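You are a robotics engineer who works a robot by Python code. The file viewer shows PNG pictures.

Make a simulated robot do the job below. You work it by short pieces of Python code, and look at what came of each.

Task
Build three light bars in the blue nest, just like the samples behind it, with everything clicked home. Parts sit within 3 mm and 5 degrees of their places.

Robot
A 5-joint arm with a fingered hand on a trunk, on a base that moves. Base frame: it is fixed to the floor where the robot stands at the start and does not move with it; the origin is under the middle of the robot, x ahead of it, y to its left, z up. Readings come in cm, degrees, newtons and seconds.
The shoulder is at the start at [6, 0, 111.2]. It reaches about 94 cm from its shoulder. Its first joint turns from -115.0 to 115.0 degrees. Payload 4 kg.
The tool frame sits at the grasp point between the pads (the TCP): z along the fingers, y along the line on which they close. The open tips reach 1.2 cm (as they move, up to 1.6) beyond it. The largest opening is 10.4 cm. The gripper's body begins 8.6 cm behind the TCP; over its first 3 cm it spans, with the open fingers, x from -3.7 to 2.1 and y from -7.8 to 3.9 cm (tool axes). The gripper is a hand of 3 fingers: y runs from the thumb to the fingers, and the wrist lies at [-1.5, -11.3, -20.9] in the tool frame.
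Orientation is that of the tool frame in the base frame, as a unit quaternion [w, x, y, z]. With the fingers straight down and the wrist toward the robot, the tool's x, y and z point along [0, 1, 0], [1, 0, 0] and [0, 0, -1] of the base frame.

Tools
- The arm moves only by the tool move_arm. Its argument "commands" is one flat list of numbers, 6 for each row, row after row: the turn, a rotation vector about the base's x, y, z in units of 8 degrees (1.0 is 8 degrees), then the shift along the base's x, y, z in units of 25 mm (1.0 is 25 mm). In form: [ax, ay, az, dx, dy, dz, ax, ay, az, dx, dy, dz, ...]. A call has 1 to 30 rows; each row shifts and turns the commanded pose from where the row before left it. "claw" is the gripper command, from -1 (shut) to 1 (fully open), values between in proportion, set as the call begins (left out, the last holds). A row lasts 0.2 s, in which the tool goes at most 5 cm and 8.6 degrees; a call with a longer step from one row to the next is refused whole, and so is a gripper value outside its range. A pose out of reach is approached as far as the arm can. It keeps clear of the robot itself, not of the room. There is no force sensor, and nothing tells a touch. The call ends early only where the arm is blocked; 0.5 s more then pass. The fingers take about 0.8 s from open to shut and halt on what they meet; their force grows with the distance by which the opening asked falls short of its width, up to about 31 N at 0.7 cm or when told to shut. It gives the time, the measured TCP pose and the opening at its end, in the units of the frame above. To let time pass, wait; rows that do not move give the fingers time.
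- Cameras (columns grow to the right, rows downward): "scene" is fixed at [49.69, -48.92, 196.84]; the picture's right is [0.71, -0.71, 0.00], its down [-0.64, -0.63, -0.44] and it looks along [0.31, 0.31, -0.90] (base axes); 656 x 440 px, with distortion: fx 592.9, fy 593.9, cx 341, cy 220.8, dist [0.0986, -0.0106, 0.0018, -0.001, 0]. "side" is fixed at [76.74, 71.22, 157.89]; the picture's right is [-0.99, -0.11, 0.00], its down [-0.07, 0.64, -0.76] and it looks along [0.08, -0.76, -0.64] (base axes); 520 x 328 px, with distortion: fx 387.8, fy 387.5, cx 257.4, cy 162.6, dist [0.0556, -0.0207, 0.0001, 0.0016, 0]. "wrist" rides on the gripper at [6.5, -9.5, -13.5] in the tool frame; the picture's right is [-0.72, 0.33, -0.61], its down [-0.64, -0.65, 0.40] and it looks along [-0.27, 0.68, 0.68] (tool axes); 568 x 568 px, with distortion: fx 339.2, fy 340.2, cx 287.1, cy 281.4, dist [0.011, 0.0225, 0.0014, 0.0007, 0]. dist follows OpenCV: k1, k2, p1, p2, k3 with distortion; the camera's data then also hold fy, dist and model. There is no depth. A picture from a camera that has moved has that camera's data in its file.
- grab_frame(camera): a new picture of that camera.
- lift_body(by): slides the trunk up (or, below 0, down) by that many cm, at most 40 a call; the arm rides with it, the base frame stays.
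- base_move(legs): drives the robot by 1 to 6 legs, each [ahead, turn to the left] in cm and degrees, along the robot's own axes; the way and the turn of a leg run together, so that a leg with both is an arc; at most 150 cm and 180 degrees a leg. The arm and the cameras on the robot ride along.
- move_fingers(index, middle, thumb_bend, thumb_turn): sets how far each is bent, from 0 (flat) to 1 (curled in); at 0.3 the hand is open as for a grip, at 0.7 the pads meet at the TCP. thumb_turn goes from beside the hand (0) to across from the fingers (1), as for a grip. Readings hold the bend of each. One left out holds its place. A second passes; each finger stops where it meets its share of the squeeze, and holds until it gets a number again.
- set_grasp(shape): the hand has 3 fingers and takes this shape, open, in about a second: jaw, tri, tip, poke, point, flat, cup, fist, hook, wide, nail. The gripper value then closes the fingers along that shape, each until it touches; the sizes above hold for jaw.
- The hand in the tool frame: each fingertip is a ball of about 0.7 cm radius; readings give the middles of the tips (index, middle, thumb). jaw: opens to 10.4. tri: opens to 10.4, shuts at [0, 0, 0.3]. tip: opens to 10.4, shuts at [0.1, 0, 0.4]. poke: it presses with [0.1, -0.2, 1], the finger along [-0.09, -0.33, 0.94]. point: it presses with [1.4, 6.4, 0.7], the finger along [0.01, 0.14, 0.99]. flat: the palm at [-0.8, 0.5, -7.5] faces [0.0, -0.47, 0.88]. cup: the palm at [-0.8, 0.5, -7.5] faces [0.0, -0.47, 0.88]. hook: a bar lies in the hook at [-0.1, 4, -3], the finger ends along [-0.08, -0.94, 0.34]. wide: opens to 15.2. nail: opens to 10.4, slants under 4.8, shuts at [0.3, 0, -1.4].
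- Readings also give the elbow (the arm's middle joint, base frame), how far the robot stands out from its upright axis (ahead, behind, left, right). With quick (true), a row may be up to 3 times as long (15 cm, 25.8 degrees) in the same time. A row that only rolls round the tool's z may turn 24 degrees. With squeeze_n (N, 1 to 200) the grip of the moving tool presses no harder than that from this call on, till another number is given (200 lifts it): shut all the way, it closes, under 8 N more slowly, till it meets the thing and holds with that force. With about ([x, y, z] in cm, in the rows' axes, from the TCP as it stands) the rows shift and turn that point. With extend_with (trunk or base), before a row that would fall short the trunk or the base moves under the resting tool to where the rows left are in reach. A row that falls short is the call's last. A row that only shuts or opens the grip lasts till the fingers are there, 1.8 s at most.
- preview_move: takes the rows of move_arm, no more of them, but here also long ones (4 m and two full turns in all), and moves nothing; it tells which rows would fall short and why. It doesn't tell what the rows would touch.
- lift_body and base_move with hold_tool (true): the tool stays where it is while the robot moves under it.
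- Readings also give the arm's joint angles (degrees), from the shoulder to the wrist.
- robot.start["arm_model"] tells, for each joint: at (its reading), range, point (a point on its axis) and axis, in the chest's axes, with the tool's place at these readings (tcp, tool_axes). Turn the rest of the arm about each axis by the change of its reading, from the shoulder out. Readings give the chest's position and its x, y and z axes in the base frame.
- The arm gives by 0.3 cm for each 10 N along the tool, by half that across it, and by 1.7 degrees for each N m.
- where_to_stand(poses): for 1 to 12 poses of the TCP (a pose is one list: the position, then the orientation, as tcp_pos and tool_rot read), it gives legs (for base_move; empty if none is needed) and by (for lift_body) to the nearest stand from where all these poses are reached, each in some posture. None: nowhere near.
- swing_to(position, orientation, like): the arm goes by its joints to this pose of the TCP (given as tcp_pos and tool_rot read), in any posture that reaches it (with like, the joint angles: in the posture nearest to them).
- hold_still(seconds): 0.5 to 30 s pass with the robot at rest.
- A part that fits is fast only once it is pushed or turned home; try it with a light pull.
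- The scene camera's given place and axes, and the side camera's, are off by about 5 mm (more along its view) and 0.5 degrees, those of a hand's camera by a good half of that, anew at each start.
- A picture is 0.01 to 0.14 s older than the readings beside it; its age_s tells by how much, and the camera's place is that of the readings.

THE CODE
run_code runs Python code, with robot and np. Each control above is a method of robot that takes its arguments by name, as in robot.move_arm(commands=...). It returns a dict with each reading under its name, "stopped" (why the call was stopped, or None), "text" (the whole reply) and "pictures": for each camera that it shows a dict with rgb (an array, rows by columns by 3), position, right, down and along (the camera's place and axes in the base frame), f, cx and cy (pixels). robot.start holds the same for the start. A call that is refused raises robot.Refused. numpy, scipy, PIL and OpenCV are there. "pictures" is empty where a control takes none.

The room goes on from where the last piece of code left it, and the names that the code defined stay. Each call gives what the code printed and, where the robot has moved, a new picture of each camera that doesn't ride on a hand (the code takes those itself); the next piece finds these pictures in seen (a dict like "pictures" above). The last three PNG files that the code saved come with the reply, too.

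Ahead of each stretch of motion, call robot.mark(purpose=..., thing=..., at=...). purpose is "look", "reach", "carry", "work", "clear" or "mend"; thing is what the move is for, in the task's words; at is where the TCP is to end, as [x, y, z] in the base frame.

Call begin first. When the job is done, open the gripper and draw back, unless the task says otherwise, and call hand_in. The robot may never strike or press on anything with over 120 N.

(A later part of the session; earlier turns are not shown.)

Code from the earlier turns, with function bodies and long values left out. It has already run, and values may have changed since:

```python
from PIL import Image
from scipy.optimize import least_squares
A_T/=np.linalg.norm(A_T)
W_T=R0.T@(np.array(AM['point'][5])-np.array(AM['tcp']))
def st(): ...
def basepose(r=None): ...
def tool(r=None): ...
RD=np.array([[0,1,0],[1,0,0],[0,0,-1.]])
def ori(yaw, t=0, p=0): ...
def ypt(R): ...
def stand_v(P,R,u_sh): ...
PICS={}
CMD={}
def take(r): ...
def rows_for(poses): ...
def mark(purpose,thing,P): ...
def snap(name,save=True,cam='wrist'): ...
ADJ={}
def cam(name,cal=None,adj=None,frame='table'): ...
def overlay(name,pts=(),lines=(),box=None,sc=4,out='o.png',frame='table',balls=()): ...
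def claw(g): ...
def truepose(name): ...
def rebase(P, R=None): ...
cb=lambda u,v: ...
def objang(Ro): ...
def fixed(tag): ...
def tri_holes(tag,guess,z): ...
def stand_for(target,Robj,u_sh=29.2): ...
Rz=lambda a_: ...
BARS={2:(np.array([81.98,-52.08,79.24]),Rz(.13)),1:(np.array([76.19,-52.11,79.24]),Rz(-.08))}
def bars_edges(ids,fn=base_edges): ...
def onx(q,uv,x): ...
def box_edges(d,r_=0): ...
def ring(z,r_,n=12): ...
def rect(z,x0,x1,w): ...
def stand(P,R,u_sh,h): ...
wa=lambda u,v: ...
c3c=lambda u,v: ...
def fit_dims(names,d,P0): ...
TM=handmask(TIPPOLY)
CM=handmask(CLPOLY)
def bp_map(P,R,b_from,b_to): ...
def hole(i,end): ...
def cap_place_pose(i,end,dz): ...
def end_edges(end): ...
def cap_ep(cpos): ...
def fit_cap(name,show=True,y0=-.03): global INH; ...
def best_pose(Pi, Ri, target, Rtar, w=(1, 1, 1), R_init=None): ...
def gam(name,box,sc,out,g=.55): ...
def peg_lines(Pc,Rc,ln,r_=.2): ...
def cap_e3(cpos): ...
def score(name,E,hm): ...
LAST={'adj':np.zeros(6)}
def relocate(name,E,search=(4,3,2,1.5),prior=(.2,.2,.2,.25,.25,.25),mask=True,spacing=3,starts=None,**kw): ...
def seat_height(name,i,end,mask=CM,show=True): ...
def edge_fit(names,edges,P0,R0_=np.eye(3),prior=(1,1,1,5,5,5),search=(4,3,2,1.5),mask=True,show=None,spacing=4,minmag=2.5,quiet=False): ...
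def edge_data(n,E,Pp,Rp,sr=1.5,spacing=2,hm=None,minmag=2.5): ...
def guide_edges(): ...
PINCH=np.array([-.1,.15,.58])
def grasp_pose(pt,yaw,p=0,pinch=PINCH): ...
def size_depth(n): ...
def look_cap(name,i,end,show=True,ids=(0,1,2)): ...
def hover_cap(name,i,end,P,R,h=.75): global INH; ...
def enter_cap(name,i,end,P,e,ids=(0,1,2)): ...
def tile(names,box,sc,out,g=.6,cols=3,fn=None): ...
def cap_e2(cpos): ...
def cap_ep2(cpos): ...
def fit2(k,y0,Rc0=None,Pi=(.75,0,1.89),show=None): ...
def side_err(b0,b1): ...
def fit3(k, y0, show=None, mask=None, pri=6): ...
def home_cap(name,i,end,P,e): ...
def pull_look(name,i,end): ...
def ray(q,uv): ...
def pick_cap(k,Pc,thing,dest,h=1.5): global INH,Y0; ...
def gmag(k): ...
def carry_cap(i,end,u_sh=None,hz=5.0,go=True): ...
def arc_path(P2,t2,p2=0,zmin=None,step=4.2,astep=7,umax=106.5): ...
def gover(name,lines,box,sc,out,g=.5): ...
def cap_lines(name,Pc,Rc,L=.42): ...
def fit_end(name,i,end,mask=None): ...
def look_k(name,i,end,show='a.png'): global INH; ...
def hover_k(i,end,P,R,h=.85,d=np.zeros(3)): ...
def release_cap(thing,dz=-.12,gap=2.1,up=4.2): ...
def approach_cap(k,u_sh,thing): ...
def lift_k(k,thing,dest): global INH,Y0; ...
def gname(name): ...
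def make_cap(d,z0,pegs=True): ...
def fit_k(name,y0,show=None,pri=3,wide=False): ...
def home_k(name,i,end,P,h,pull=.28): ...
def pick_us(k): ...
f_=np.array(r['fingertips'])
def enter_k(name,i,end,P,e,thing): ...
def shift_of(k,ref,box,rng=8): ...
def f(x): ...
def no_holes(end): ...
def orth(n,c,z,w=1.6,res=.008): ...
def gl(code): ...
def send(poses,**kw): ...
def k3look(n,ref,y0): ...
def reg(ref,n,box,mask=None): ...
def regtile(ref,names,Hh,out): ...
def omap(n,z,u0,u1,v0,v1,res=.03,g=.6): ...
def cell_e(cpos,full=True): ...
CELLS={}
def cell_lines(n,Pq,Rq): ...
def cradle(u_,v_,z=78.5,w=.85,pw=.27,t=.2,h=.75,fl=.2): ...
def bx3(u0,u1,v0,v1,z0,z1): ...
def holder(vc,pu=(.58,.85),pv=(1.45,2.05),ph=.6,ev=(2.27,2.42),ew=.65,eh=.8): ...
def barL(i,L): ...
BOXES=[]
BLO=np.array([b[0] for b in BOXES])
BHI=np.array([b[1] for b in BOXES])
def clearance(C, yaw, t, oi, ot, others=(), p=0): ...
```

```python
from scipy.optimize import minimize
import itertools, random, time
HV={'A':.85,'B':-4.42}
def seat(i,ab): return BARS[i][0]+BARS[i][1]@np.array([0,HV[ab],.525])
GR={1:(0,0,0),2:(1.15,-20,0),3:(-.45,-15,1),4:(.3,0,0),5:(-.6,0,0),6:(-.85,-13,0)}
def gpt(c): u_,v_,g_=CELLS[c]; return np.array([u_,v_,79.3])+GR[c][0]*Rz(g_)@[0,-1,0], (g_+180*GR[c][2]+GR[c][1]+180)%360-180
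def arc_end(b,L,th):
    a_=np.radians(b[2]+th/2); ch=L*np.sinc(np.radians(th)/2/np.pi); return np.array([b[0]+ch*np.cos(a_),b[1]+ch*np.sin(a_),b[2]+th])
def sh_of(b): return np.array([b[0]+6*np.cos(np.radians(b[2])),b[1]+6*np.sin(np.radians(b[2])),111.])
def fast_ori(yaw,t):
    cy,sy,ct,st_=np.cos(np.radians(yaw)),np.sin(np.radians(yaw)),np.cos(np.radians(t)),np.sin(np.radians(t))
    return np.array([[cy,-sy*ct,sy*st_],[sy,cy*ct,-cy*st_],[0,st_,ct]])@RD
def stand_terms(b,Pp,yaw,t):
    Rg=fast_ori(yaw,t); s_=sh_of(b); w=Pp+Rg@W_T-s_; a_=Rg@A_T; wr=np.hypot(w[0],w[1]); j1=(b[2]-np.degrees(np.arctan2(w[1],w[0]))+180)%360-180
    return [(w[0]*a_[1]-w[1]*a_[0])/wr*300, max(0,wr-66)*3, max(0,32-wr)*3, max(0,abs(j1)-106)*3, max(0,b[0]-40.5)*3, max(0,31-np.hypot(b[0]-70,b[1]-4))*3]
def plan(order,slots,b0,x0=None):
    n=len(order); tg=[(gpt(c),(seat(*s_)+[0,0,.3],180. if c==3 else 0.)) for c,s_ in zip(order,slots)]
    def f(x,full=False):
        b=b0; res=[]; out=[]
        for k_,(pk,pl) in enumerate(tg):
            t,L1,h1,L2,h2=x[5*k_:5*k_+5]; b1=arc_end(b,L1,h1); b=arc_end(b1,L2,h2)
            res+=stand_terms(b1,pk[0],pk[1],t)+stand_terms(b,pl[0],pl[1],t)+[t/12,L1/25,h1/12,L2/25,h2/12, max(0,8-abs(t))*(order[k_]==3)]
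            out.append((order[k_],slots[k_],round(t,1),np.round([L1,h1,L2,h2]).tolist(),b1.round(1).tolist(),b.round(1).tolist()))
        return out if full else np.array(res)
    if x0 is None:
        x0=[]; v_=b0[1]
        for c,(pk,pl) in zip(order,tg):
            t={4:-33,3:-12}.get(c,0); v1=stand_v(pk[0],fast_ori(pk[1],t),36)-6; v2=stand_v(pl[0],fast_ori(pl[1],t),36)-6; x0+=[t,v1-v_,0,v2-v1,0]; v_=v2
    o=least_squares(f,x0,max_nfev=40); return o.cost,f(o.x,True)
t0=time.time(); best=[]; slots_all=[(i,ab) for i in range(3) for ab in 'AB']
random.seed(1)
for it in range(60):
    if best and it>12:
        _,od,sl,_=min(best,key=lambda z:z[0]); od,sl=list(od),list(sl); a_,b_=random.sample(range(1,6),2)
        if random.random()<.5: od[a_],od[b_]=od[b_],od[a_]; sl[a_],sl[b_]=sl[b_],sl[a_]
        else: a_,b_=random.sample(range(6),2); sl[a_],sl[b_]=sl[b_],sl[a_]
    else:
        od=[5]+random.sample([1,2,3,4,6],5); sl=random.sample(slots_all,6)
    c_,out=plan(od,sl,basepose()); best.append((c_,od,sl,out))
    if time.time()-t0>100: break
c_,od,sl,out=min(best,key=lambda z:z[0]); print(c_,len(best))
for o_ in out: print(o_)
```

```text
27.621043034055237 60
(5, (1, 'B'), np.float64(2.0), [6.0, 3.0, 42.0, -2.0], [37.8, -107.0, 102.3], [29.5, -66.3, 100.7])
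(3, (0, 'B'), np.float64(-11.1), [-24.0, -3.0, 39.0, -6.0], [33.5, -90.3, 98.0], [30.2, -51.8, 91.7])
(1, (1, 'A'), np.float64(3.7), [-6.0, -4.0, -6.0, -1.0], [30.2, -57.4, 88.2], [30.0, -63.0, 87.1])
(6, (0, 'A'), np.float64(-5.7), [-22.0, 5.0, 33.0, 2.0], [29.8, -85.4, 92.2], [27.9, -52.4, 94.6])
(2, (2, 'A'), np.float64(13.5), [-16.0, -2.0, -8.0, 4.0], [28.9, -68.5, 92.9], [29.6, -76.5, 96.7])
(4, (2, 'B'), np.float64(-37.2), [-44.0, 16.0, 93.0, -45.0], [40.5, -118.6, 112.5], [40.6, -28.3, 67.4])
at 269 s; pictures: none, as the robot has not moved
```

```python
PLAN=out
def cell_approach(c,thing,hz=2.6,gap=None,zmin=85.5):
    Cp,yw=gpt(c); G,Rg=grasp_pose(Cp+[0,0,hz],yw); mark('reach',thing,G-[0,0,hz])
    ps=arc_path(G,ypt(Rg)[1],zmin=zmin,step=4.2,astep=7.5)
    pv=robot.preview_move(commands=rows_for(ps))['text']; assert pv.startswith('every'),pv
    r=send(ps,**({} if gap is None else dict(claw=claw(gap)))); print(len(ps),r['fingertips'],r['joint angles'])
    n='b%da'%c; snap(n,False)
    Pq,Rq=edge_fit(n,cell_e,np.r_[CELLS[c][:2],79.03],Rz(CELLS[c][2]),prior=(.4,.4,.1,.1,.05,3),mask=TM,spacing=1.5,search=(6,4,2,1.5),show=dict(box=(130,250,330,450),sc=5))
    return Pq,Rq
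print(st()['fingertips'])
Pq,Rq=cell_approach(5,'first cell',gap=1.85)
```

```text
[[-0.03, 1.57, 0.37], [-0.91, -0.46, -4.83], [0.04, -1.63, 0.3]]
t=272.1 P=[ 93.85 -57.03  82.56] ypt=[33.2  5.3  0.2] err=[-0.46  0.22  0.07] gap=1.56 base=[  38.89 -112.76   99.23] zc=111.21 stop=None
11 [[-0.03, 1.57, 0.37], [-0.89, -0.51, -4.67], [0.01, -1.68, 0.35]] [59.1, 66.1, 0.0, 60.6, 0.0, 16.2, 8.7]
fit [ 94.85 -57.75  78.99] angles [32.4 -0.   0. ] n 26 med 0.14 sd [0.07 0.02 0.1  0.1  0.05 1.27]
at 272 s; pictures: scene, side, o.png
```

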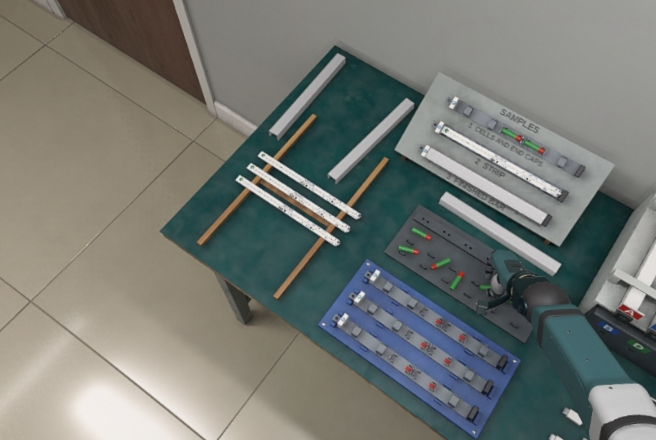

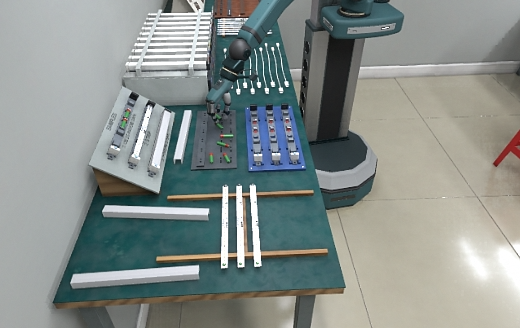

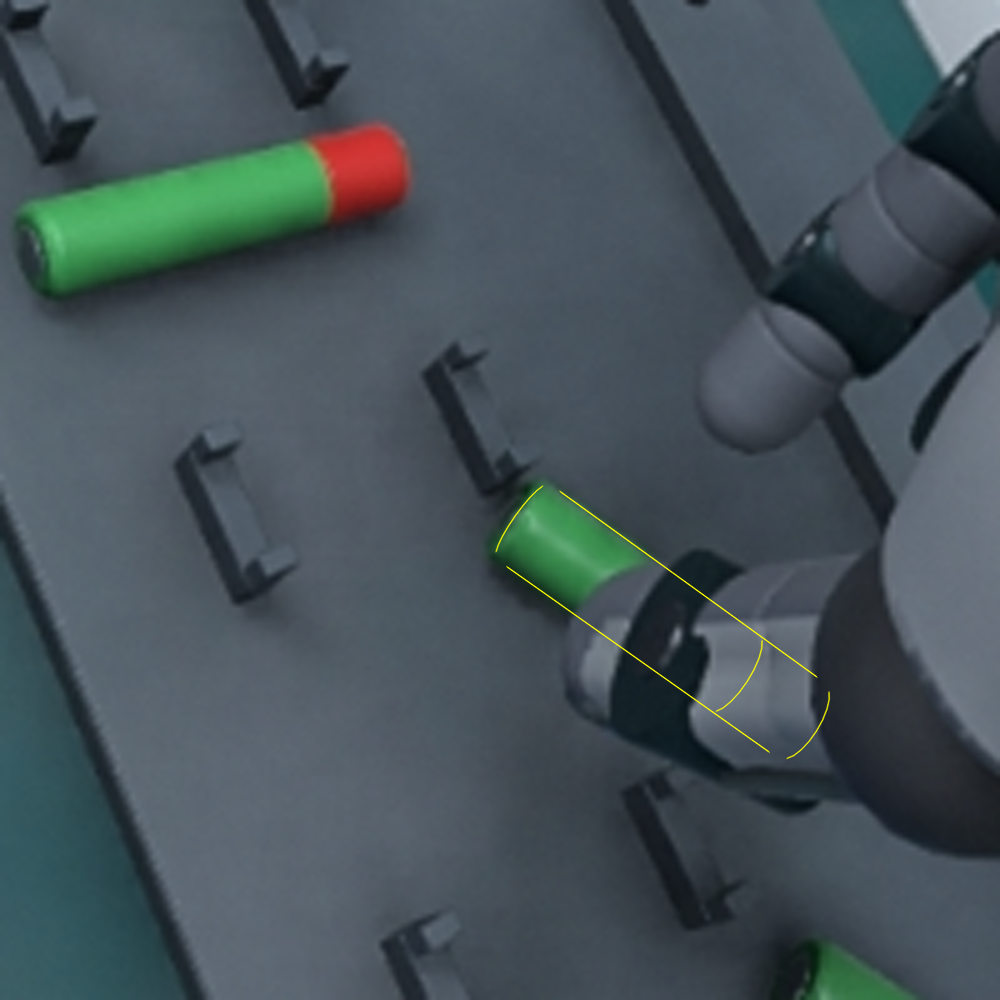

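```python
LEFT=set(CELLS)
def tray_edges(n):
    E=sum([cell_lines(n,np.r_[CELLS[c][:2],79.03],Rz(CELLS[c][2])) for c in LEFT],[]); cp=cam(n)['position']
    for u_ in RIBU:
        for v_ in RIBV-5.4*np.arange(6):
            s_=-1 if cp[0]<u_ else 1; E.append(np.array([[u_+s_*.2,v_-.7,78.5],[u_+s_*.2,v_+.7,78.5]]))
            s_=-1 if cp[1]<v_ else 1; E.append(np.array([[u_-.15,v_+s_*.8,78.5],[u_+.15,v_+s_*.8,78.5]]))
    E.append(np.array([[RAILU,-67.5,78.5],[RAILU,-36,78.5]])); return E
RIBU=(90.6,93.8); RIBV=-38.5; RAILU=99.0
for n in ['w3a','k1a','k2a','b5a']:
    sv=ADJ.get(n); P0=truepose(n)[0]; P,R=relocate(n,tray_edges(n),mask=TM,spacing=1.5,prior=(.3,.3,.3,.1,.1,.1),starts=[np.zeros(6)])
    if n!='b5a': ADJ.pop(n)
overlay('b5a',lines=tray_edges('b5a'),box=(60,150,360,500),sc=3.5,out='a.png'); print(P,ypt(R),tool()[0])
```

```text
reloc [ 0.04 -0.07 -0.11 -0.28  0.17  0.  ] score [17.4]
reloc [ 0.04 -0.03 -0.07 -0.06  0.25  0.01] score [17.2]
reloc [ 0.01  0.03 -0.07 -0.09  0.11  0.09] score [17.4]
reloc [ 0.07 -0.11 -0.08 -0.05  0.1   0.01] score [19.4]
[ 93.96 -57.17  82.43] [33.07  5.26  0.27] [ 93.85 -57.03  82.56]
at 272 s; pictures: a.png
```

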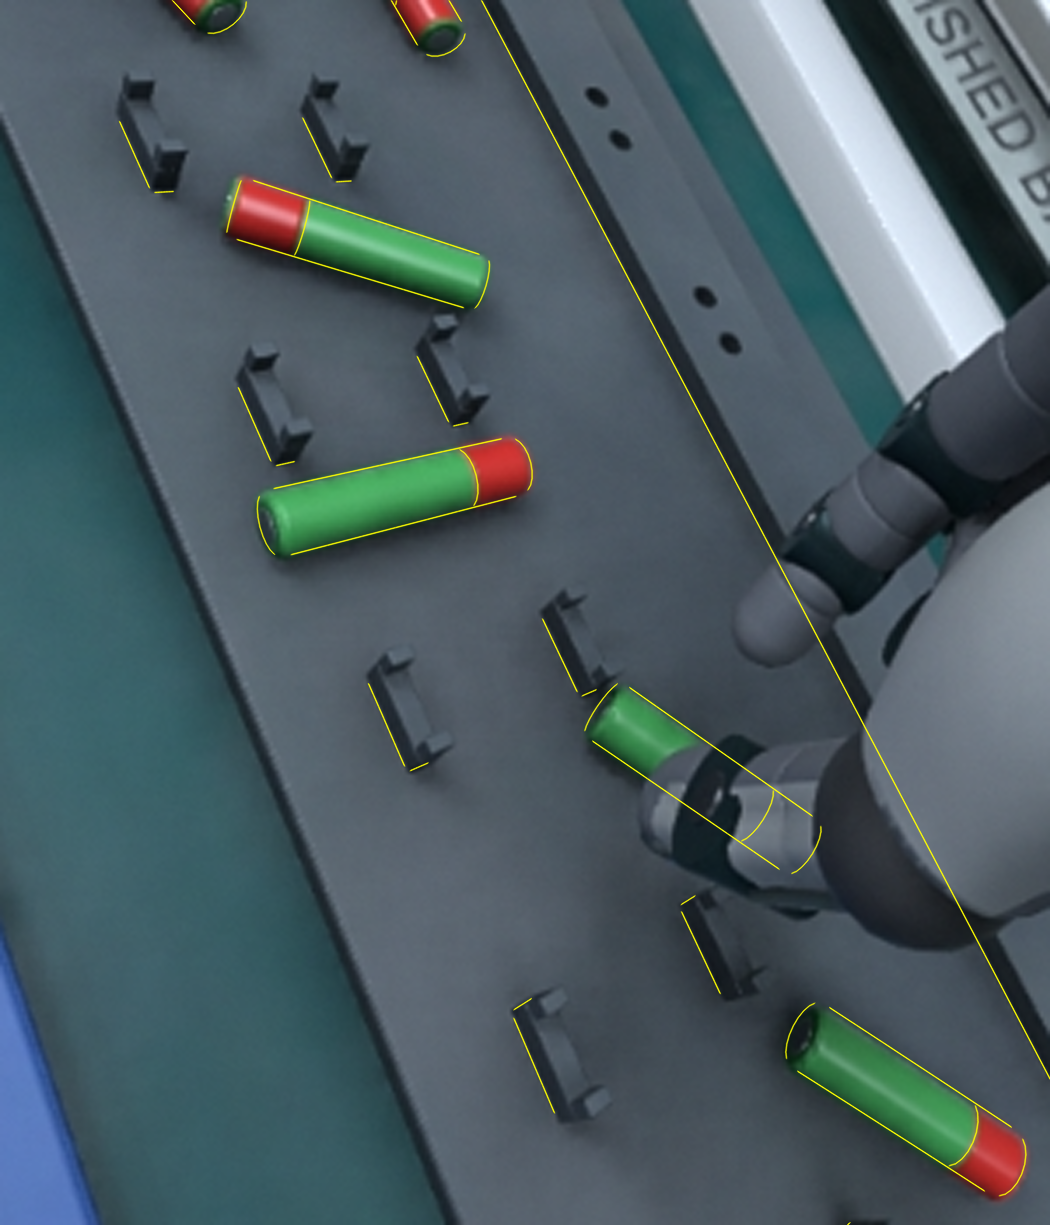

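```python
def cell_down(c,P,R,hz=79.27,rows=(1.6,.7,.2,0)):
    rebase(P,R); Cp,yw=gpt(c); Cp[2]=hz; G,Rg=grasp_pose(Cp,yw)
    r=send([(G+[0,0,z_],Rg) for z_ in rows]); n='b%db'%c; snap(n,False)
    P,R=relocate(n,tray_edges(n),mask=TM,spacing=1.5,prior=(.3,.3,.3,.1,.1,.1),starts=[LAST['adj'],np.zeros(6)])
    e=P+R@PINCH-Cp; print('pinch err',e,'in closing frame',Rz(-yw)@e,r['fingertips']); return P,R,e
P,R,e=cell_down(5,P,R)
gam('b5b',(200,270,340,410),7,'a.png')
```

```text
t=273.2 P=[ 94.22 -57.33  79.92] ypt=[33.2  5.   0.1] err=[-0.08 -0.08  0.06] gap=1.56 base=[  38.89 -112.75   99.23] zc=111.2 stop=None
reloc [-0.03 -0.1  -0.03 -0.01  0.13 -0.12] score [18.4 18.4]
pinch err [-0.03 -0.13 -0.05] in closing frame [-0.1  -0.09 -0.05] [[-0.03, 1.57, 0.37], [-0.93, -0.42, -4.84], [0.01, -1.68, 0.35]]
at 273 s; pictures: scene, side, a.png
```

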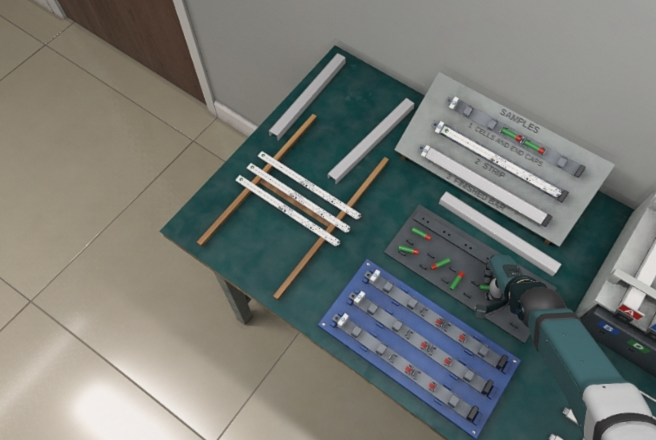

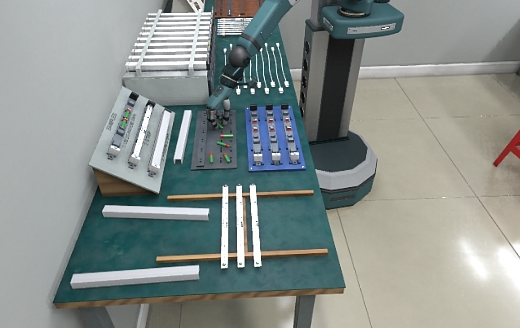

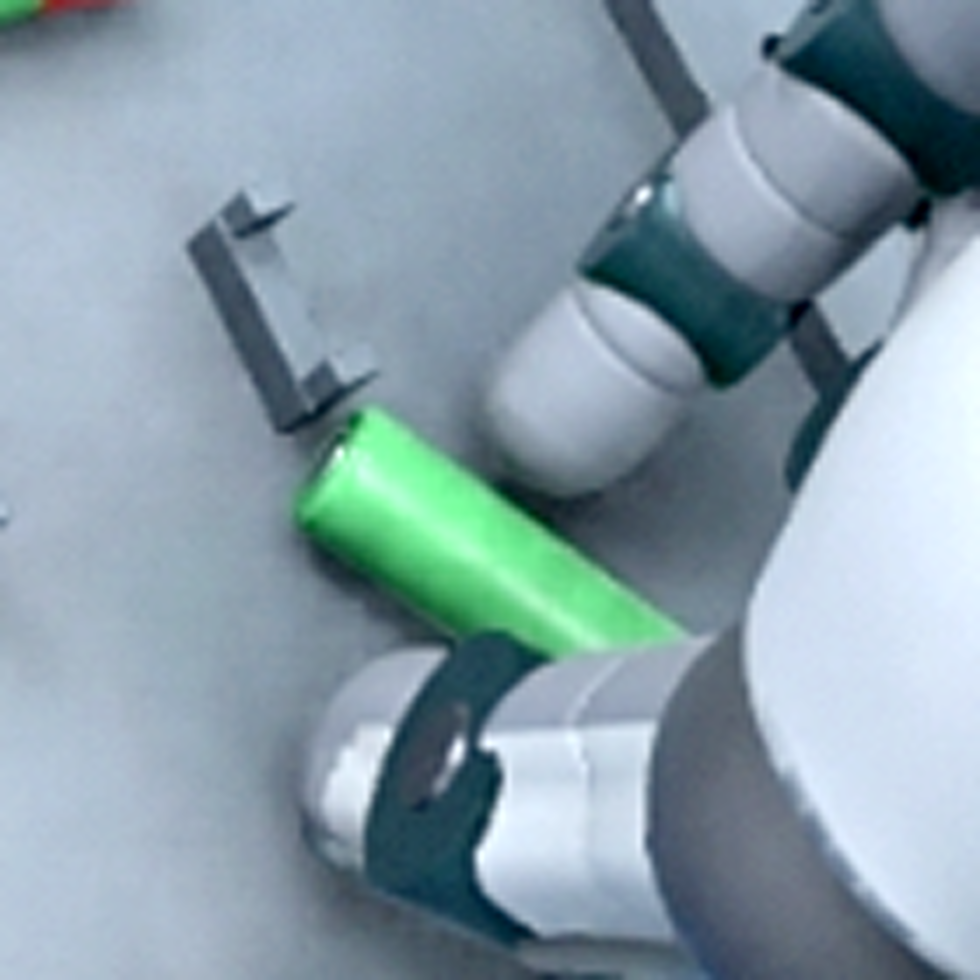

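```python
def cell_lift(c,thing,dest,sq=6):
    G,Rg=CMD['P'].copy(),CMD['R']
    r=send([(G,Rg)],claw=-1,squeeze_n=sq); print(r['fingertips']); snap('b%dg'%c,False)
    f_=np.array(r['fingertips']); assert f_[0,1]-f_[2,1]>1.7
    mark('carry',thing,dest)
    r=send([(G+[0,0,z_],Rg) for z_ in (.3,1,2,3.2)]); f_=np.array(r['fingertips']); print(f_)
    snap('b%dc'%c,False); tile(['b%dg'%c,'b%dc'%c],(200,280,330,400),5,'a.png',cols=2); return r
r=cell_lift(5,'first cell',seat(1,'B')+[0,0,.8])
```

```text
t=274.5 P=[ 94.34 -57.24  80.13] ypt=[33.1  5.  -0. ] err=[0.03 0.02 0.27] gap=0.01 base=[  38.86 -112.76   99.23] zc=111.21 stop=None
[[0.18, 0.79, 0.5], [-0.94, -0.39, -5.15], [0.02, -1.04, 0.45]]
t=275.8 P=[ 94.19 -57.25  83.3 ] ypt=[33.2  5.   0.1] err=[-0.11 -0.    0.24] gap=0.01 base=[  38.89 -112.74   99.23] zc=111.2 stop=None
[[ 0.31  0.39  0.36]
 [-0.92 -0.18 -5.88]
 [ 0.05 -0.76  0.31]]
at 276 s; pictures: scene, side, a.png
```

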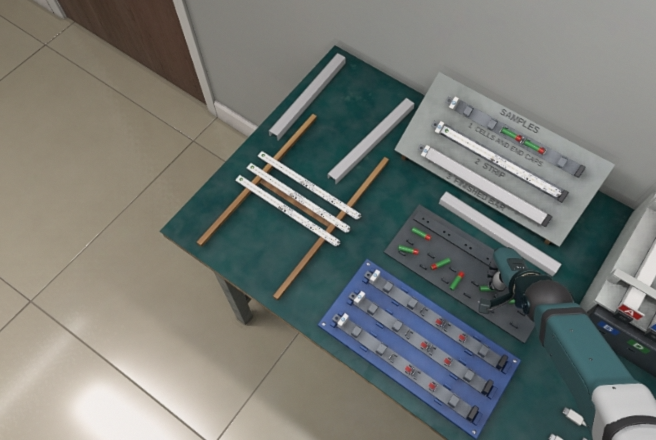

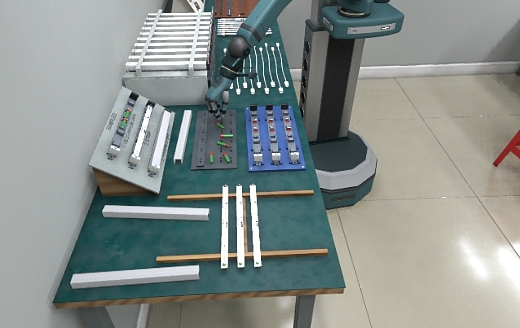

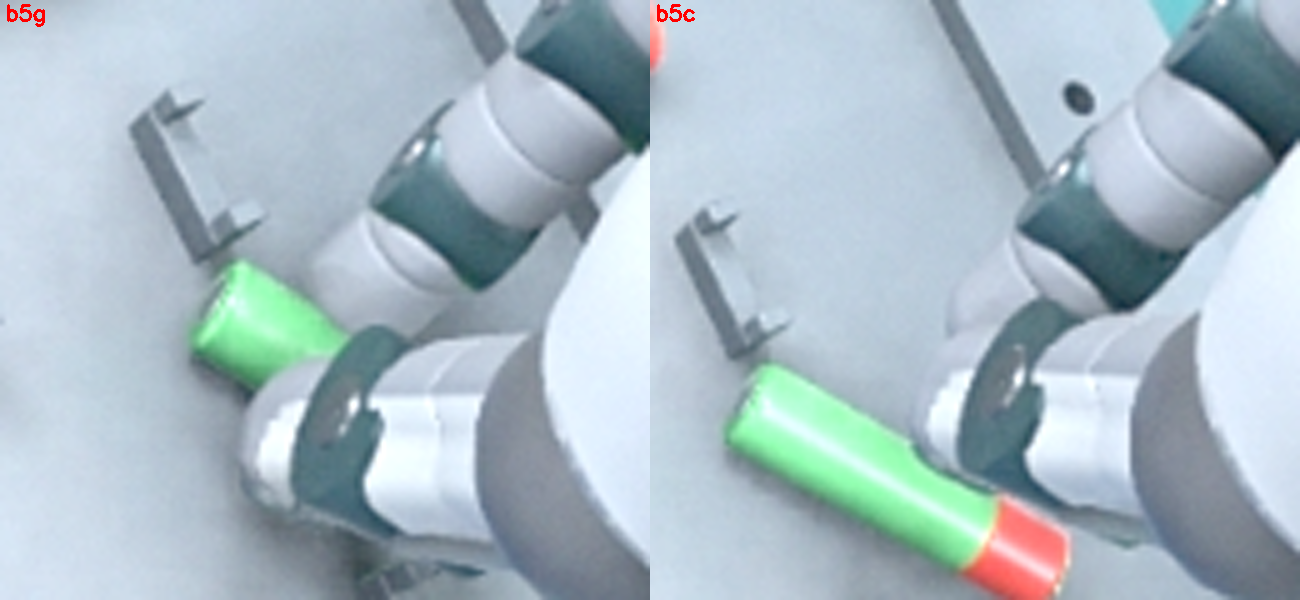

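```python
mark('mend','first cell',CMD['P'])
r=take(robot.set_grasp(shape='nail')); print(r['fingertips'],r['finger_gap'])
r=send([(CMD['P'],CMD['R'])],claw=claw(2.05),squeeze_n=200); print(r['text'])
p=snap('b5h',False); gam('b5h',(150,230,370,450),5,'a.png',)
```

```text
[[-0.02, 5.06, 0.46], [-0.91, -0.45, -4.78], [0.03, -5.4, 0.32]] 9.5
t=279.4 P=[ 94.19 -57.27  83.33] ypt=[33.2  5.   0.1] err=[-0.11 -0.02  0.27] gap=1.97 base=[  38.89 -112.75   99.23] zc=111.2 stop=None
clock: 279.4
tcp_pos: [102.28, -41.12, 83.33]
tool_rot: [-0.04, 0.402, 0.915, 0.017]
finger_gap: 1.97
shape: nail
bend: [0.72, 0.93, 0.5, 1.0]
fingertips: [[0.17, 1.67, -1.31], [-0.86, -0.31, -4.67], [0.24, -1.77, -1.51]]
joint angles: [59.4, 65.5, 0.0, 60.7, 0.0, 16.6, 8.3]
elbow: [76.2, -74.74, 121.95]
joints allow a turn about the tool's z of: [0.0, 0.0]
trunk travel left (down, up): [-62.5, 36.5]
robot x, y, heading: [56.77, -105.41, 108.8]
stands out: [48.9, 28.6, 32.6, 69.2]
chest position: [56.78, -104.88, 111.2]
chest axes: [[-0.3195, 0.9476, 0.0], [-0.9476, -0.3195, 0.0001], [0.0001, 0.0001, 1.0]]
at 279 s; pictures: scene, side, a.png
```

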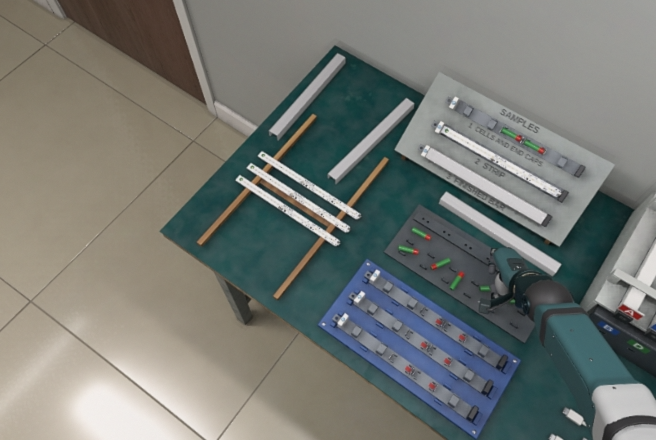

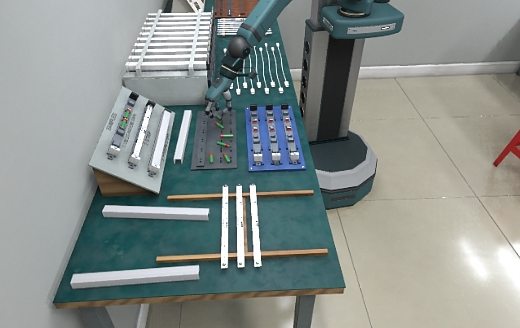

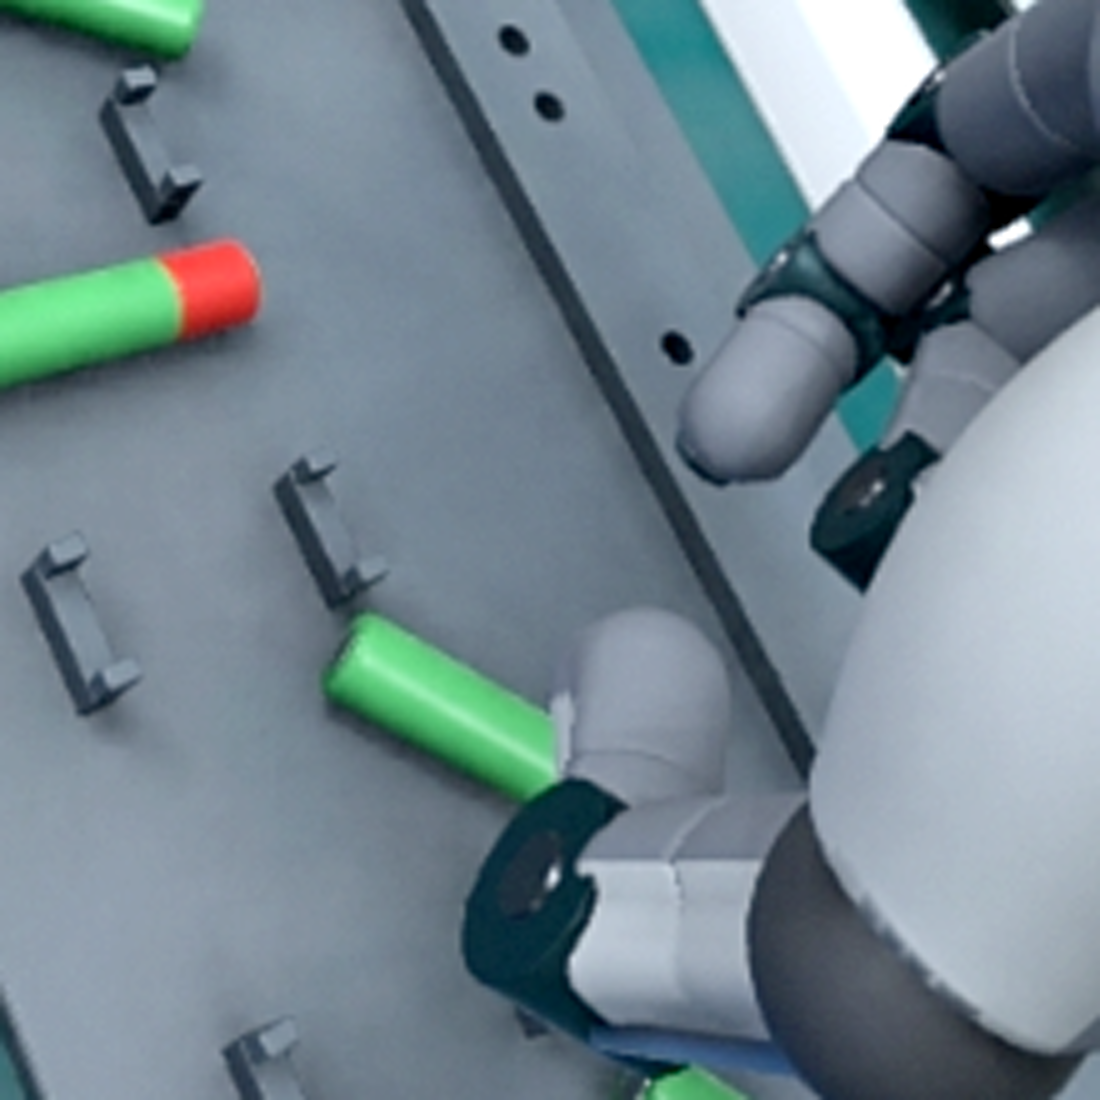

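```python
qt=cam('b5h',frame='tool')
def onx(q,uv,x): d_=ray(q,uv); return q['position']+d_*(x-q['position'][0])/d_[0]
to=lambda a,b:(150+a/5-.5,230+b/5-.5)
for nm,uv,xs in [('thumb joint',to(530,875),(.8,1.0,1.2)),('thumb ball',to(645,690),(-.1,.05,.2)),('index ball',to(742,412),(-.1,0,.1)),('index joint',to(778,265),(.6,.8)),('index joint2',to(932,80),(.6,.8)),('nail tip idx',to(700,470),(0,.3)),('thumb nail',to(555,690),(0,.4))]:
    print(nm,[onx(qt,uv,x_).round(2).tolist() for x_ in xs])
qb=cam('b5a',frame='tool'); to2=lambda a,b:(130+a/5-.5,250+b/5-.5)
for nm,uv,xs in [('tip: thumb joint',to2(672,640),(.7,.9,1.1)),('index ball',to2(760,392),(-.2,-.1,0)),('index joint',to2(808,240),(.5,.7))]:
    print(nm,[onx(qb,uv,x_).round(2).tolist() for x_ in xs])
fixed('n3'); 
for s_,bx_,sc in (('scene',(465,245,535,315),10),('side',(195,90,245,140),14)): gam('n3'+s_,bx_,sc,s_[:2]+'.png')
```

```text
thumb joint [[0.8, -3.86, -1.85], [1.0, -4.05, -2.26], [1.2, -4.25, -2.67]]
thumb ball [[-0.1, -1.16, -0.72], [0.05, -1.35, -1.01], [0.2, -1.53, -1.3]]
index ball [[-0.1, 2.75, -0.31], [0.0, 2.56, -0.51], [0.1, 2.38, -0.71]]
index joint [[0.6, 4.12, -1.09], [0.8, 3.67, -1.51]]
index joint2 [[0.6, 6.3, -2.87], [0.8, 5.77, -3.23]]
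nail tip idx [[0.0, 1.86, -0.12], [0.3, 1.34, -0.74]]
thumb nail [[0.0, -0.76, 0.95], [0.4, -1.29, 0.07]]
tip: thumb joint [[0.7, -2.42, -1.36], [0.9, -2.66, -1.78], [1.1, -2.9, -2.19]]
index ball [[-0.2, 2.18, 1.03], [-0.1, 2.01, 0.81], [0.0, 1.84, 0.6]]
index joint [[0.5, 3.57, 0.04], [0.7, 3.14, -0.41]]
at 279 s; pictures: sc.png, si.png
```

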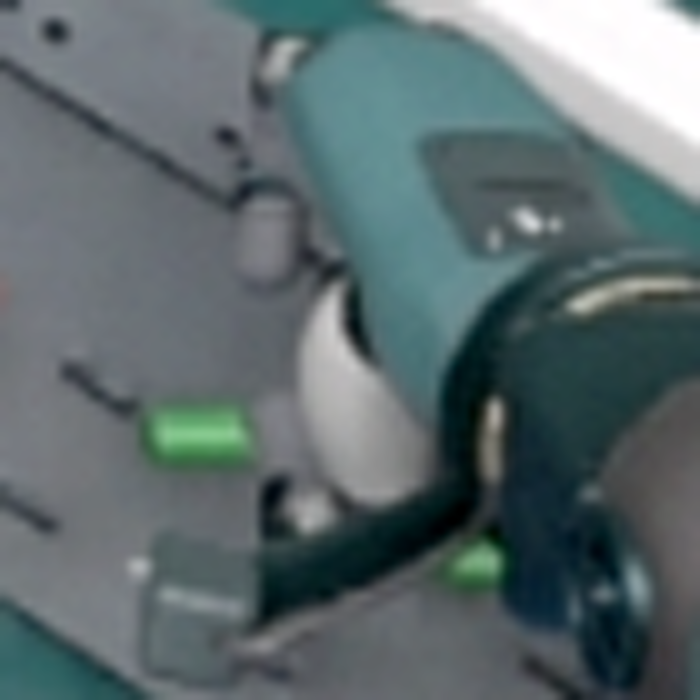

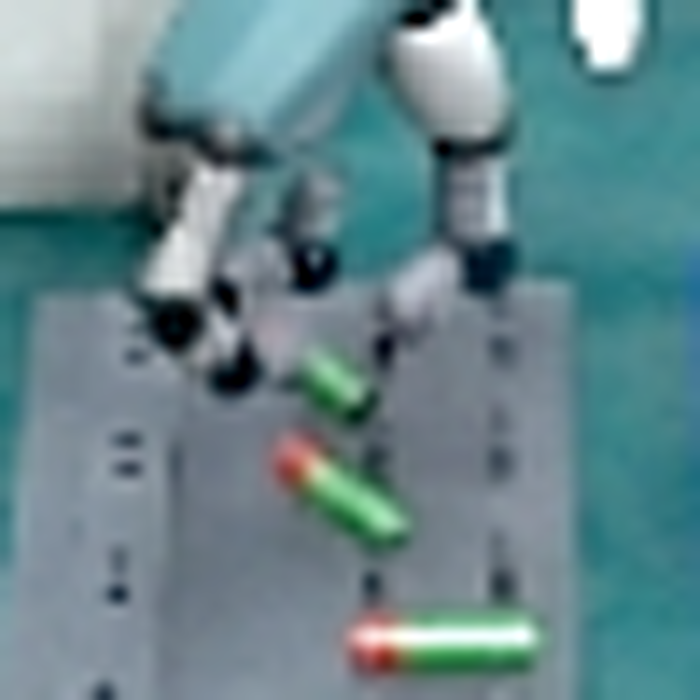

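```python
def polyl(*pts): return np.concatenate([np.linspace(a_,b_,8) for a_,b_ in zip(pts[:-1],pts[1:])])
def clear_n(C,yaw,t,o_=1.72,others=(),p=0):
    Rg=ori(yaw,t,p); out=[]
    for S_,r_ in ((polyl([0,o_,0],[0,o_+1.75,-.65],[0,o_+3.9,-2.2]),.78),(polyl([0,-o_,0],[0,-o_-2.55,-1.05],[0,-o_-2.9,-3]),.88)):
        S_=C+S_@Rg.T; D_=np.linalg.norm(np.maximum(np.maximum(BLO[None]-S_[:,None],S_[:,None]-BHI[None]),0),axis=2).min()
        for c in others:
            a_=Rz(CELLS[c][2])@[0,1,0]; w_=S_-np.r_[CELLS[c][:2],79.03]; D_=min(D_,np.linalg.norm(w_-np.clip(w_@a_,-2,2)[:,None]*a_,axis=1).min()-.525)
        out.append(D_-r_)
    return np.array(out)
LEFT.discard(5); P,R=relocate('b5h',tray_edges('b5h'),mask=CM,spacing=1.5,prior=(.3,.3,.3,.1,.1,.1),starts=[LAST['adj'],np.zeros(6)])
relocate('b5c',tray_edges('b5c'),mask=CM,spacing=1.5,prior=(.3,.3,.3,.1,.1,.1),starts=[LAST['adj']])
Pq,Rq=edge_fit('b5c',cell_e,np.r_[CELLS[5][:2],79.03],Rz(CELLS[5][2]),prior=(.4,.4,.01,.1,.05,6),mask=CM,spacing=1.5,search=(6,4,2,1.5)); CELLS[5]=np.r_[Pq[:2],objang(Rq)[0]]; LEFT.add(5)
for c,tt,flip in ((5,0,0),(6,0,0),(3,0,1),(4,-35,0)):
    u_,v_,g_=CELLS[c]; a_=Rz(g_)@[0,-1,0]; print('cell',c)
    for sk in (10,0,-10,-15,-20,-25):
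        print('  skew',sk,[(float(round(s_,1)),float(clear_n(np.array([u_,v_,79.2])+s_*a_,g_+180*flip+sk,tt,others=[k_ for k_ in CELLS if k_!=c]).min().round(2))) for s_ in np.arange(-1.2,1.3,.3)])
```

```text
reloc [-0.02 -0.12 -0.16 -0.02  0.19 -0.09] score [19.3 19.3]
reloc [-0.02 -0.12 -0.15 -0.02  0.21 -0.08] score [18.7]
fit [ 95.09 -57.6   79.03] angles [37.3 -0.   0. ] n 21 med 0.06 sd [0.02 0.02 0.01 0.1  0.05 0.85]
cell 5
  skew 10 [(-1.2, 0.11), (-0.9, 0.05), (-0.6, -0.23), (-0.3, -0.5), (0.0, -0.73), (0.3, -0.88), (0.6, -0.8), (0.9, -0.6), (1.2, -0.77)]
  skew 0 [(-1.2, -0.16), (-0.9, -0.1), (-0.6, 0.01), (-0.3, -0.14), (0.0, -0.43), (0.3, -0.7), (0.6, -0.88), (0.9, -0.84), (1.2, -0.56)]
  skew -10 [(-1.2, 0.09), (-0.9, -0.05), (-0.6, -0.14), (-0.3, -0.11), (0.0, -0.07), (0.3, -0.36), (0.6, -0.63), (0.9, -0.87), (1.2, -0.88)]
  skew -15 [(-1.2, 0.35), (-0.9, 0.16), (-0.6, 0.0), (-0.3, -0.1), (0.0, -0.1), (0.3, -0.18), (0.6, -0.46), (0.9, -0.71), (1.2, -0.88)]
  skew -20 [(-1.2, 0.58), (-0.9, 0.45), (-0.6, 0.25), (-0.3, 0.07), (0.0, -0.04), (0.3, -0.06), (0.6, -0.28), (0.9, -0.54), (1.2, -0.78)]
  skew -25 [(-1.2, 0.54), (-0.9, 0.42), (-0.6, 0.31), (-0.3, 0.21), (0.0, 0.09), (0.3, -0.0), (0.6, -0.1), (0.9, -0.36), (1.2, -0.61)]
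cell 6
  skew 10 [(-1.2, -0.38), (-0.9, -0.67), (-0.6, -0.88), (-0.3, -0.85), (0.0, -0.59), (0.3, -0.75), (0.6, -0.78), (0.9, -0.69), (1.2, -0.42)]
  skew 0 [(-1.2, -0.03), (-0.9, -0.32), (-0.6, -0.62), (-0.3, -0.88), (0.0, -0.88), (0.3, -0.64), (0.6, -0.64), (0.9, -0.78), (1.2, -0.78)]
  skew -10 [(-1.2, -0.13), (-0.9, -0.09), (-0.6, -0.26), (-0.3, -0.55), (0.0, -0.82), (0.3, -0.88), (0.6, -0.7), (0.9, -0.45), (1.2, -0.7)]
  skew -15 [(-1.2, -0.0), (-0.9, -0.09), (-0.6, -0.08), (-0.3, -0.37), (0.0, -0.65), (0.3, -0.88), (0.6, -0.87), (0.9, -0.6), (1.2, -0.49)]
  skew -20 [(-1.2, 0.22), (-0.9, 0.07), (-0.6, -0.03), (-0.3, -0.19), (0.0, -0.47), (0.3, -0.72), (0.6, -0.88), (0.9, -0.78), (1.2, -0.48)]
  skew -25 [(-1.2, 0.18), (-0.9, 0.08), (-0.6, -0.01), (-0.3, -0.06), (0.0, -0.29), (0.3, -0.54), (0.6, -0.79), (0.9, -0.88), (1.2, -0.67)]
cell 3
  skew 10 [(-1.2, -0.88), (-0.9, -0.77), (-0.6, -0.51), (-0.3, -0.57), (0.0, -0.78), (0.3, -0.78), (0.6, -0.63), (0.9, -0.6), (1.2, -0.38)]
  skew 0 [(-1.2, -0.76), (-0.9, -0.5), (-0.6, -0.22), (-0.3, -0.23), (0.0, -0.53), (0.3, -0.78), (0.6, -0.78), (0.9, -0.61), (1.2, -0.74)]
  skew -10 [(-1.2, -0.51), (-0.9, -0.22), (-0.6, -0.12), (-0.3, -0.25), (0.0, -0.3), (0.3, -0.54), (0.6, -0.78), (0.9, -0.78), (1.2, -0.65)]
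  skew -15 [(-1.2, -0.38), (-0.9, -0.13), (-0.6, -0.22), (-0.3, -0.27), (0.0, -0.52), (0.3, -0.63), (0.6, -0.63), (0.9, -0.78), (1.2, -0.78)]
  skew -20 [(-1.2, -0.25), (-0.9, -0.17), (-0.6, -0.24), (-0.3, -0.47), (0.0, -0.62), (0.3, -0.63), (0.6, -0.57), (0.9, -0.7), (1.2, -0.78)]
  skew -25 [(-1.2, -0.13), (-0.9, -0.25), (-0.6, -0.44), (-0.3, -0.59), (0.0, -0.61), (0.3, -0.53), (0.6, -0.36), (0.9, -0.55), (1.2, -0.75)]
cell 4
  skew 10 [(-1.2, -0.73), (-0.9, -0.78), (-0.6, -0.78), (-0.3, -0.61), (0.0, -0.32), (0.3, -0.04), (0.6, -0.05), (0.9, -0.35), (1.2, -0.63)]
  skew 0 [(-1.2, -0.86), (-0.9, -0.86), (-0.6, -0.62), (-0.3, -0.4), (0.0, -0.18), (0.3, 0.06), (0.6, 0.25), (0.9, -0.04), (1.2, -0.31)]
  skew -10 [(-1.2, -0.52), (-0.9, -0.76), (-0.6, -0.86), (-0.3, -0.8), (0.0, -0.54), (0.3, -0.38), (0.6, -0.26), (0.9, -0.37), (1.2, -0.67)]
  skew -15 [(-1.2, -0.32), (-0.9, -0.54), (-0.6, -0.82), (-0.3, -0.86), (0.0, -0.73), (0.3, -0.56), (0.6, -0.37), (0.9, -0.6), (1.2, -0.78)]
  skew -20 [(-1.2, -0.16), (-0.9, -0.35), (-0.6, -0.59), (-0.3, -0.82), (0.0, -0.83), (0.3, -0.74), (0.6, -0.57), (0.9, -0.78), (1.2, -0.78)]
  skew -25 [(-1.2, -0.04), (-0.9, -0.15), (-0.6, -0.35), (-0.3, -0.62), (0.0, -0.71), (0.3, -0.74), (0.6, -0.75), (0.9, -0.75), (1.2, -0.7)]
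at 279 s; pictures: none, as the robot has not moved
```

```python
r=take(robot.set_grasp(shape='tip'))
GR[5]=(-.6,-3,0); Cp,yw=gpt(5); P,R=truepose('b5h'); rebase(P,R); Cp[2]=78.92; G,Rg=grasp_pose(Cp,yw); print(G,ypt(Rg))
r=send([(G+[0,0,z_],Rg) for z_ in (3.3,2.9,2.5,2.1,1.6)],claw=claw(1.7)); print(r['fingertips'])
f_=np.array(r['fingertips']); assert 2.7<f_[0,1]-f_[2,1]<3.5
z_before=tool()[0][2]-CMD['P'][2]
r=send([(G+[0,0,z_],Rg) for z_ in (.8,.3,0)]); print(r['fingertips'],'lag change',tool()[0][2]-CMD['P'][2]-z_before)
n='b5i'; snap(n,False); P,R=relocate(n,tray_edges(n),mask=TM,spacing=1.5,prior=(.3,.3,.3,.1,.1,.1),starts=[LAST['adj'],np.zeros(6)]); print('pinch',P+R@PINCH,'lag',P-CMD['P'])
tile(['b5b','b5i'],(200,280,330,400),5,'a.png',cols=2)
```

```text
[ 94.57 -57.16  79.51] [34.3   4.15 -0.  ]
t=281.9 P=[ 94.6  -57.02  81.15] ypt=[34.7  4.  -0.3] err=[0.03 0.14 0.04] gap=1.95 base=[  38.89 -112.76   99.23] zc=111.2 stop=None
[[-0.01, 1.75, 0.38], [-0.86, -0.31, -4.67], [-0.04, -1.82, 0.22]]
Traceback (most recent call last):
  File "code179", line 4, in <module>
    f_=np.array(r['fingertips']); assert 2.7<f_[0,1]-f_[2,1]<3.5
                                         ^^^^^^^^^^^^^^^^^^^^^^^
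AssertionError
at 282 s; pictures: scene, side
```

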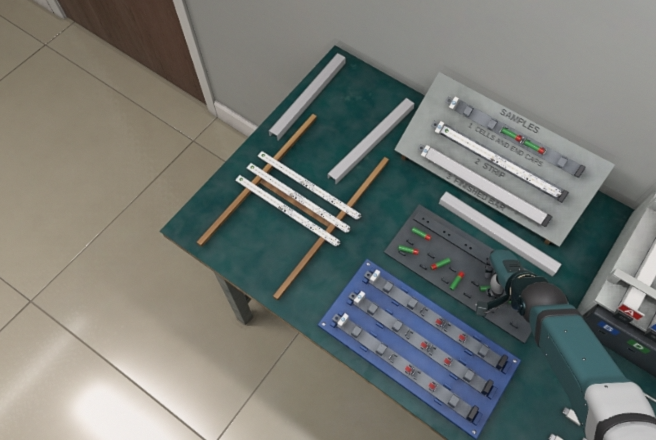

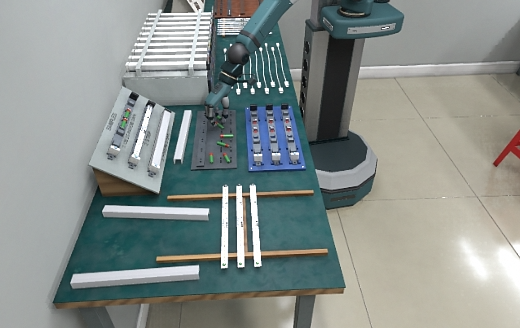

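```python
print(clearance(np.r_[Cp[:2],79.2],yw,4,1.8,1.8))
z_before=tool()[0][2]-CMD['P'][2]
r=send([(G+[0,0,z_],Rg) for z_ in (.8,.3,0)]); print(r['fingertips'],'lag change',tool()[0][2]-CMD['P'][2]-z_before)
n='b5i'; snap(n,False); P,R=relocate(n,tray_edges(n),mask=TM,spacing=1.5,prior=(.3,.3,.3,.1,.1,.1),starts=[LAST['adj'],np.zeros(6)]); print('pinch',P+R@PINCH,'lag',P-CMD['P'])
tile(['b5b','b5i'],(200,280,330,400),5,'a.png',cols=2)
```

```text
[1.38 0.33]
t=282.8 P=[ 94.72 -57.15  79.74] ypt=[34.6  3.9 -0.4] err=[0.15 0.01 0.23] gap=1.72 base=[  38.88 -112.6    99.23] zc=111.16 stop=None
[[-0.04, 1.42, 0.38], [-0.86, -0.31, -4.67], [-0.09, -1.68, 0.33]] lag change 0.18999999999998352
reloc [-0.02 -0.02 -0.05 -0.03  0.07 -0.04] score [17.6 17.6]
pinch [ 94.83 -57.12  79.1 ] lag [0.1  0.   0.18]
at 283 s; pictures: scene, side, a.png
```

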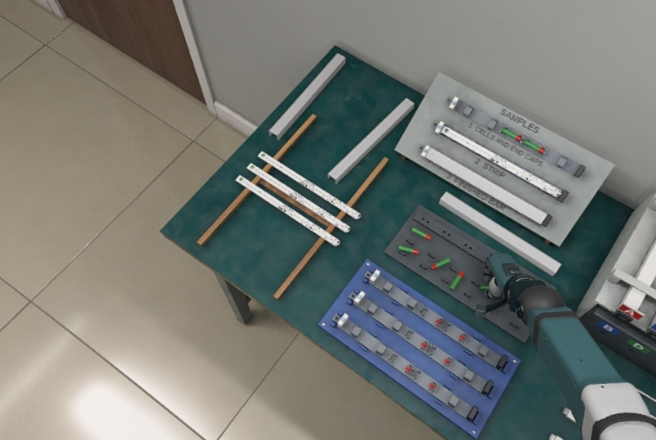

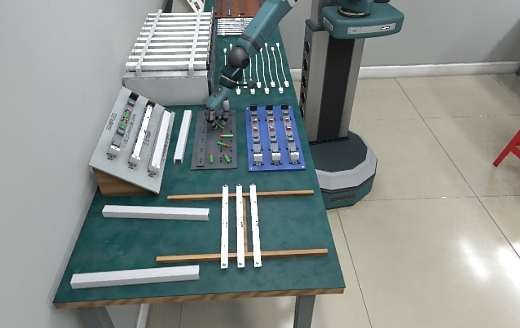

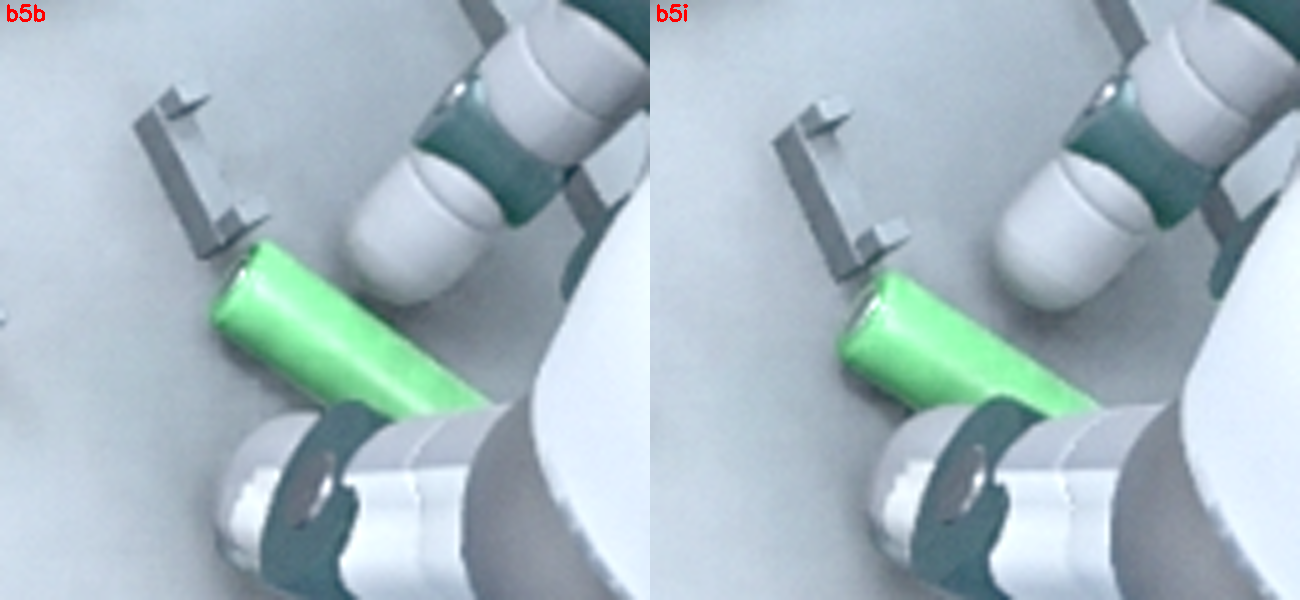

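```python
G,Rg=CMD['P'].copy(),CMD['R']
r=send([(G,Rg)],claw=-1,squeeze_n=4); print(r['fingertips']); snap('b5j',False)
tile(['b5g','b5j'],(200,280,330,400),5,'a.png',cols=2)
```

```text
t=283.5 P=[ 94.56 -57.09  79.77] ypt=[34.6  4.  -0.6] err=[-0.01  0.07  0.26] gap=0.45 base=[  38.9  -112.6    99.23] zc=111.15 stop=None
[[0.12, 1.12, 0.49], [-0.86, -0.31, -4.67], [0.0, -1.19, 0.29]]
at 284 s; pictures: scene, side, a.png
```

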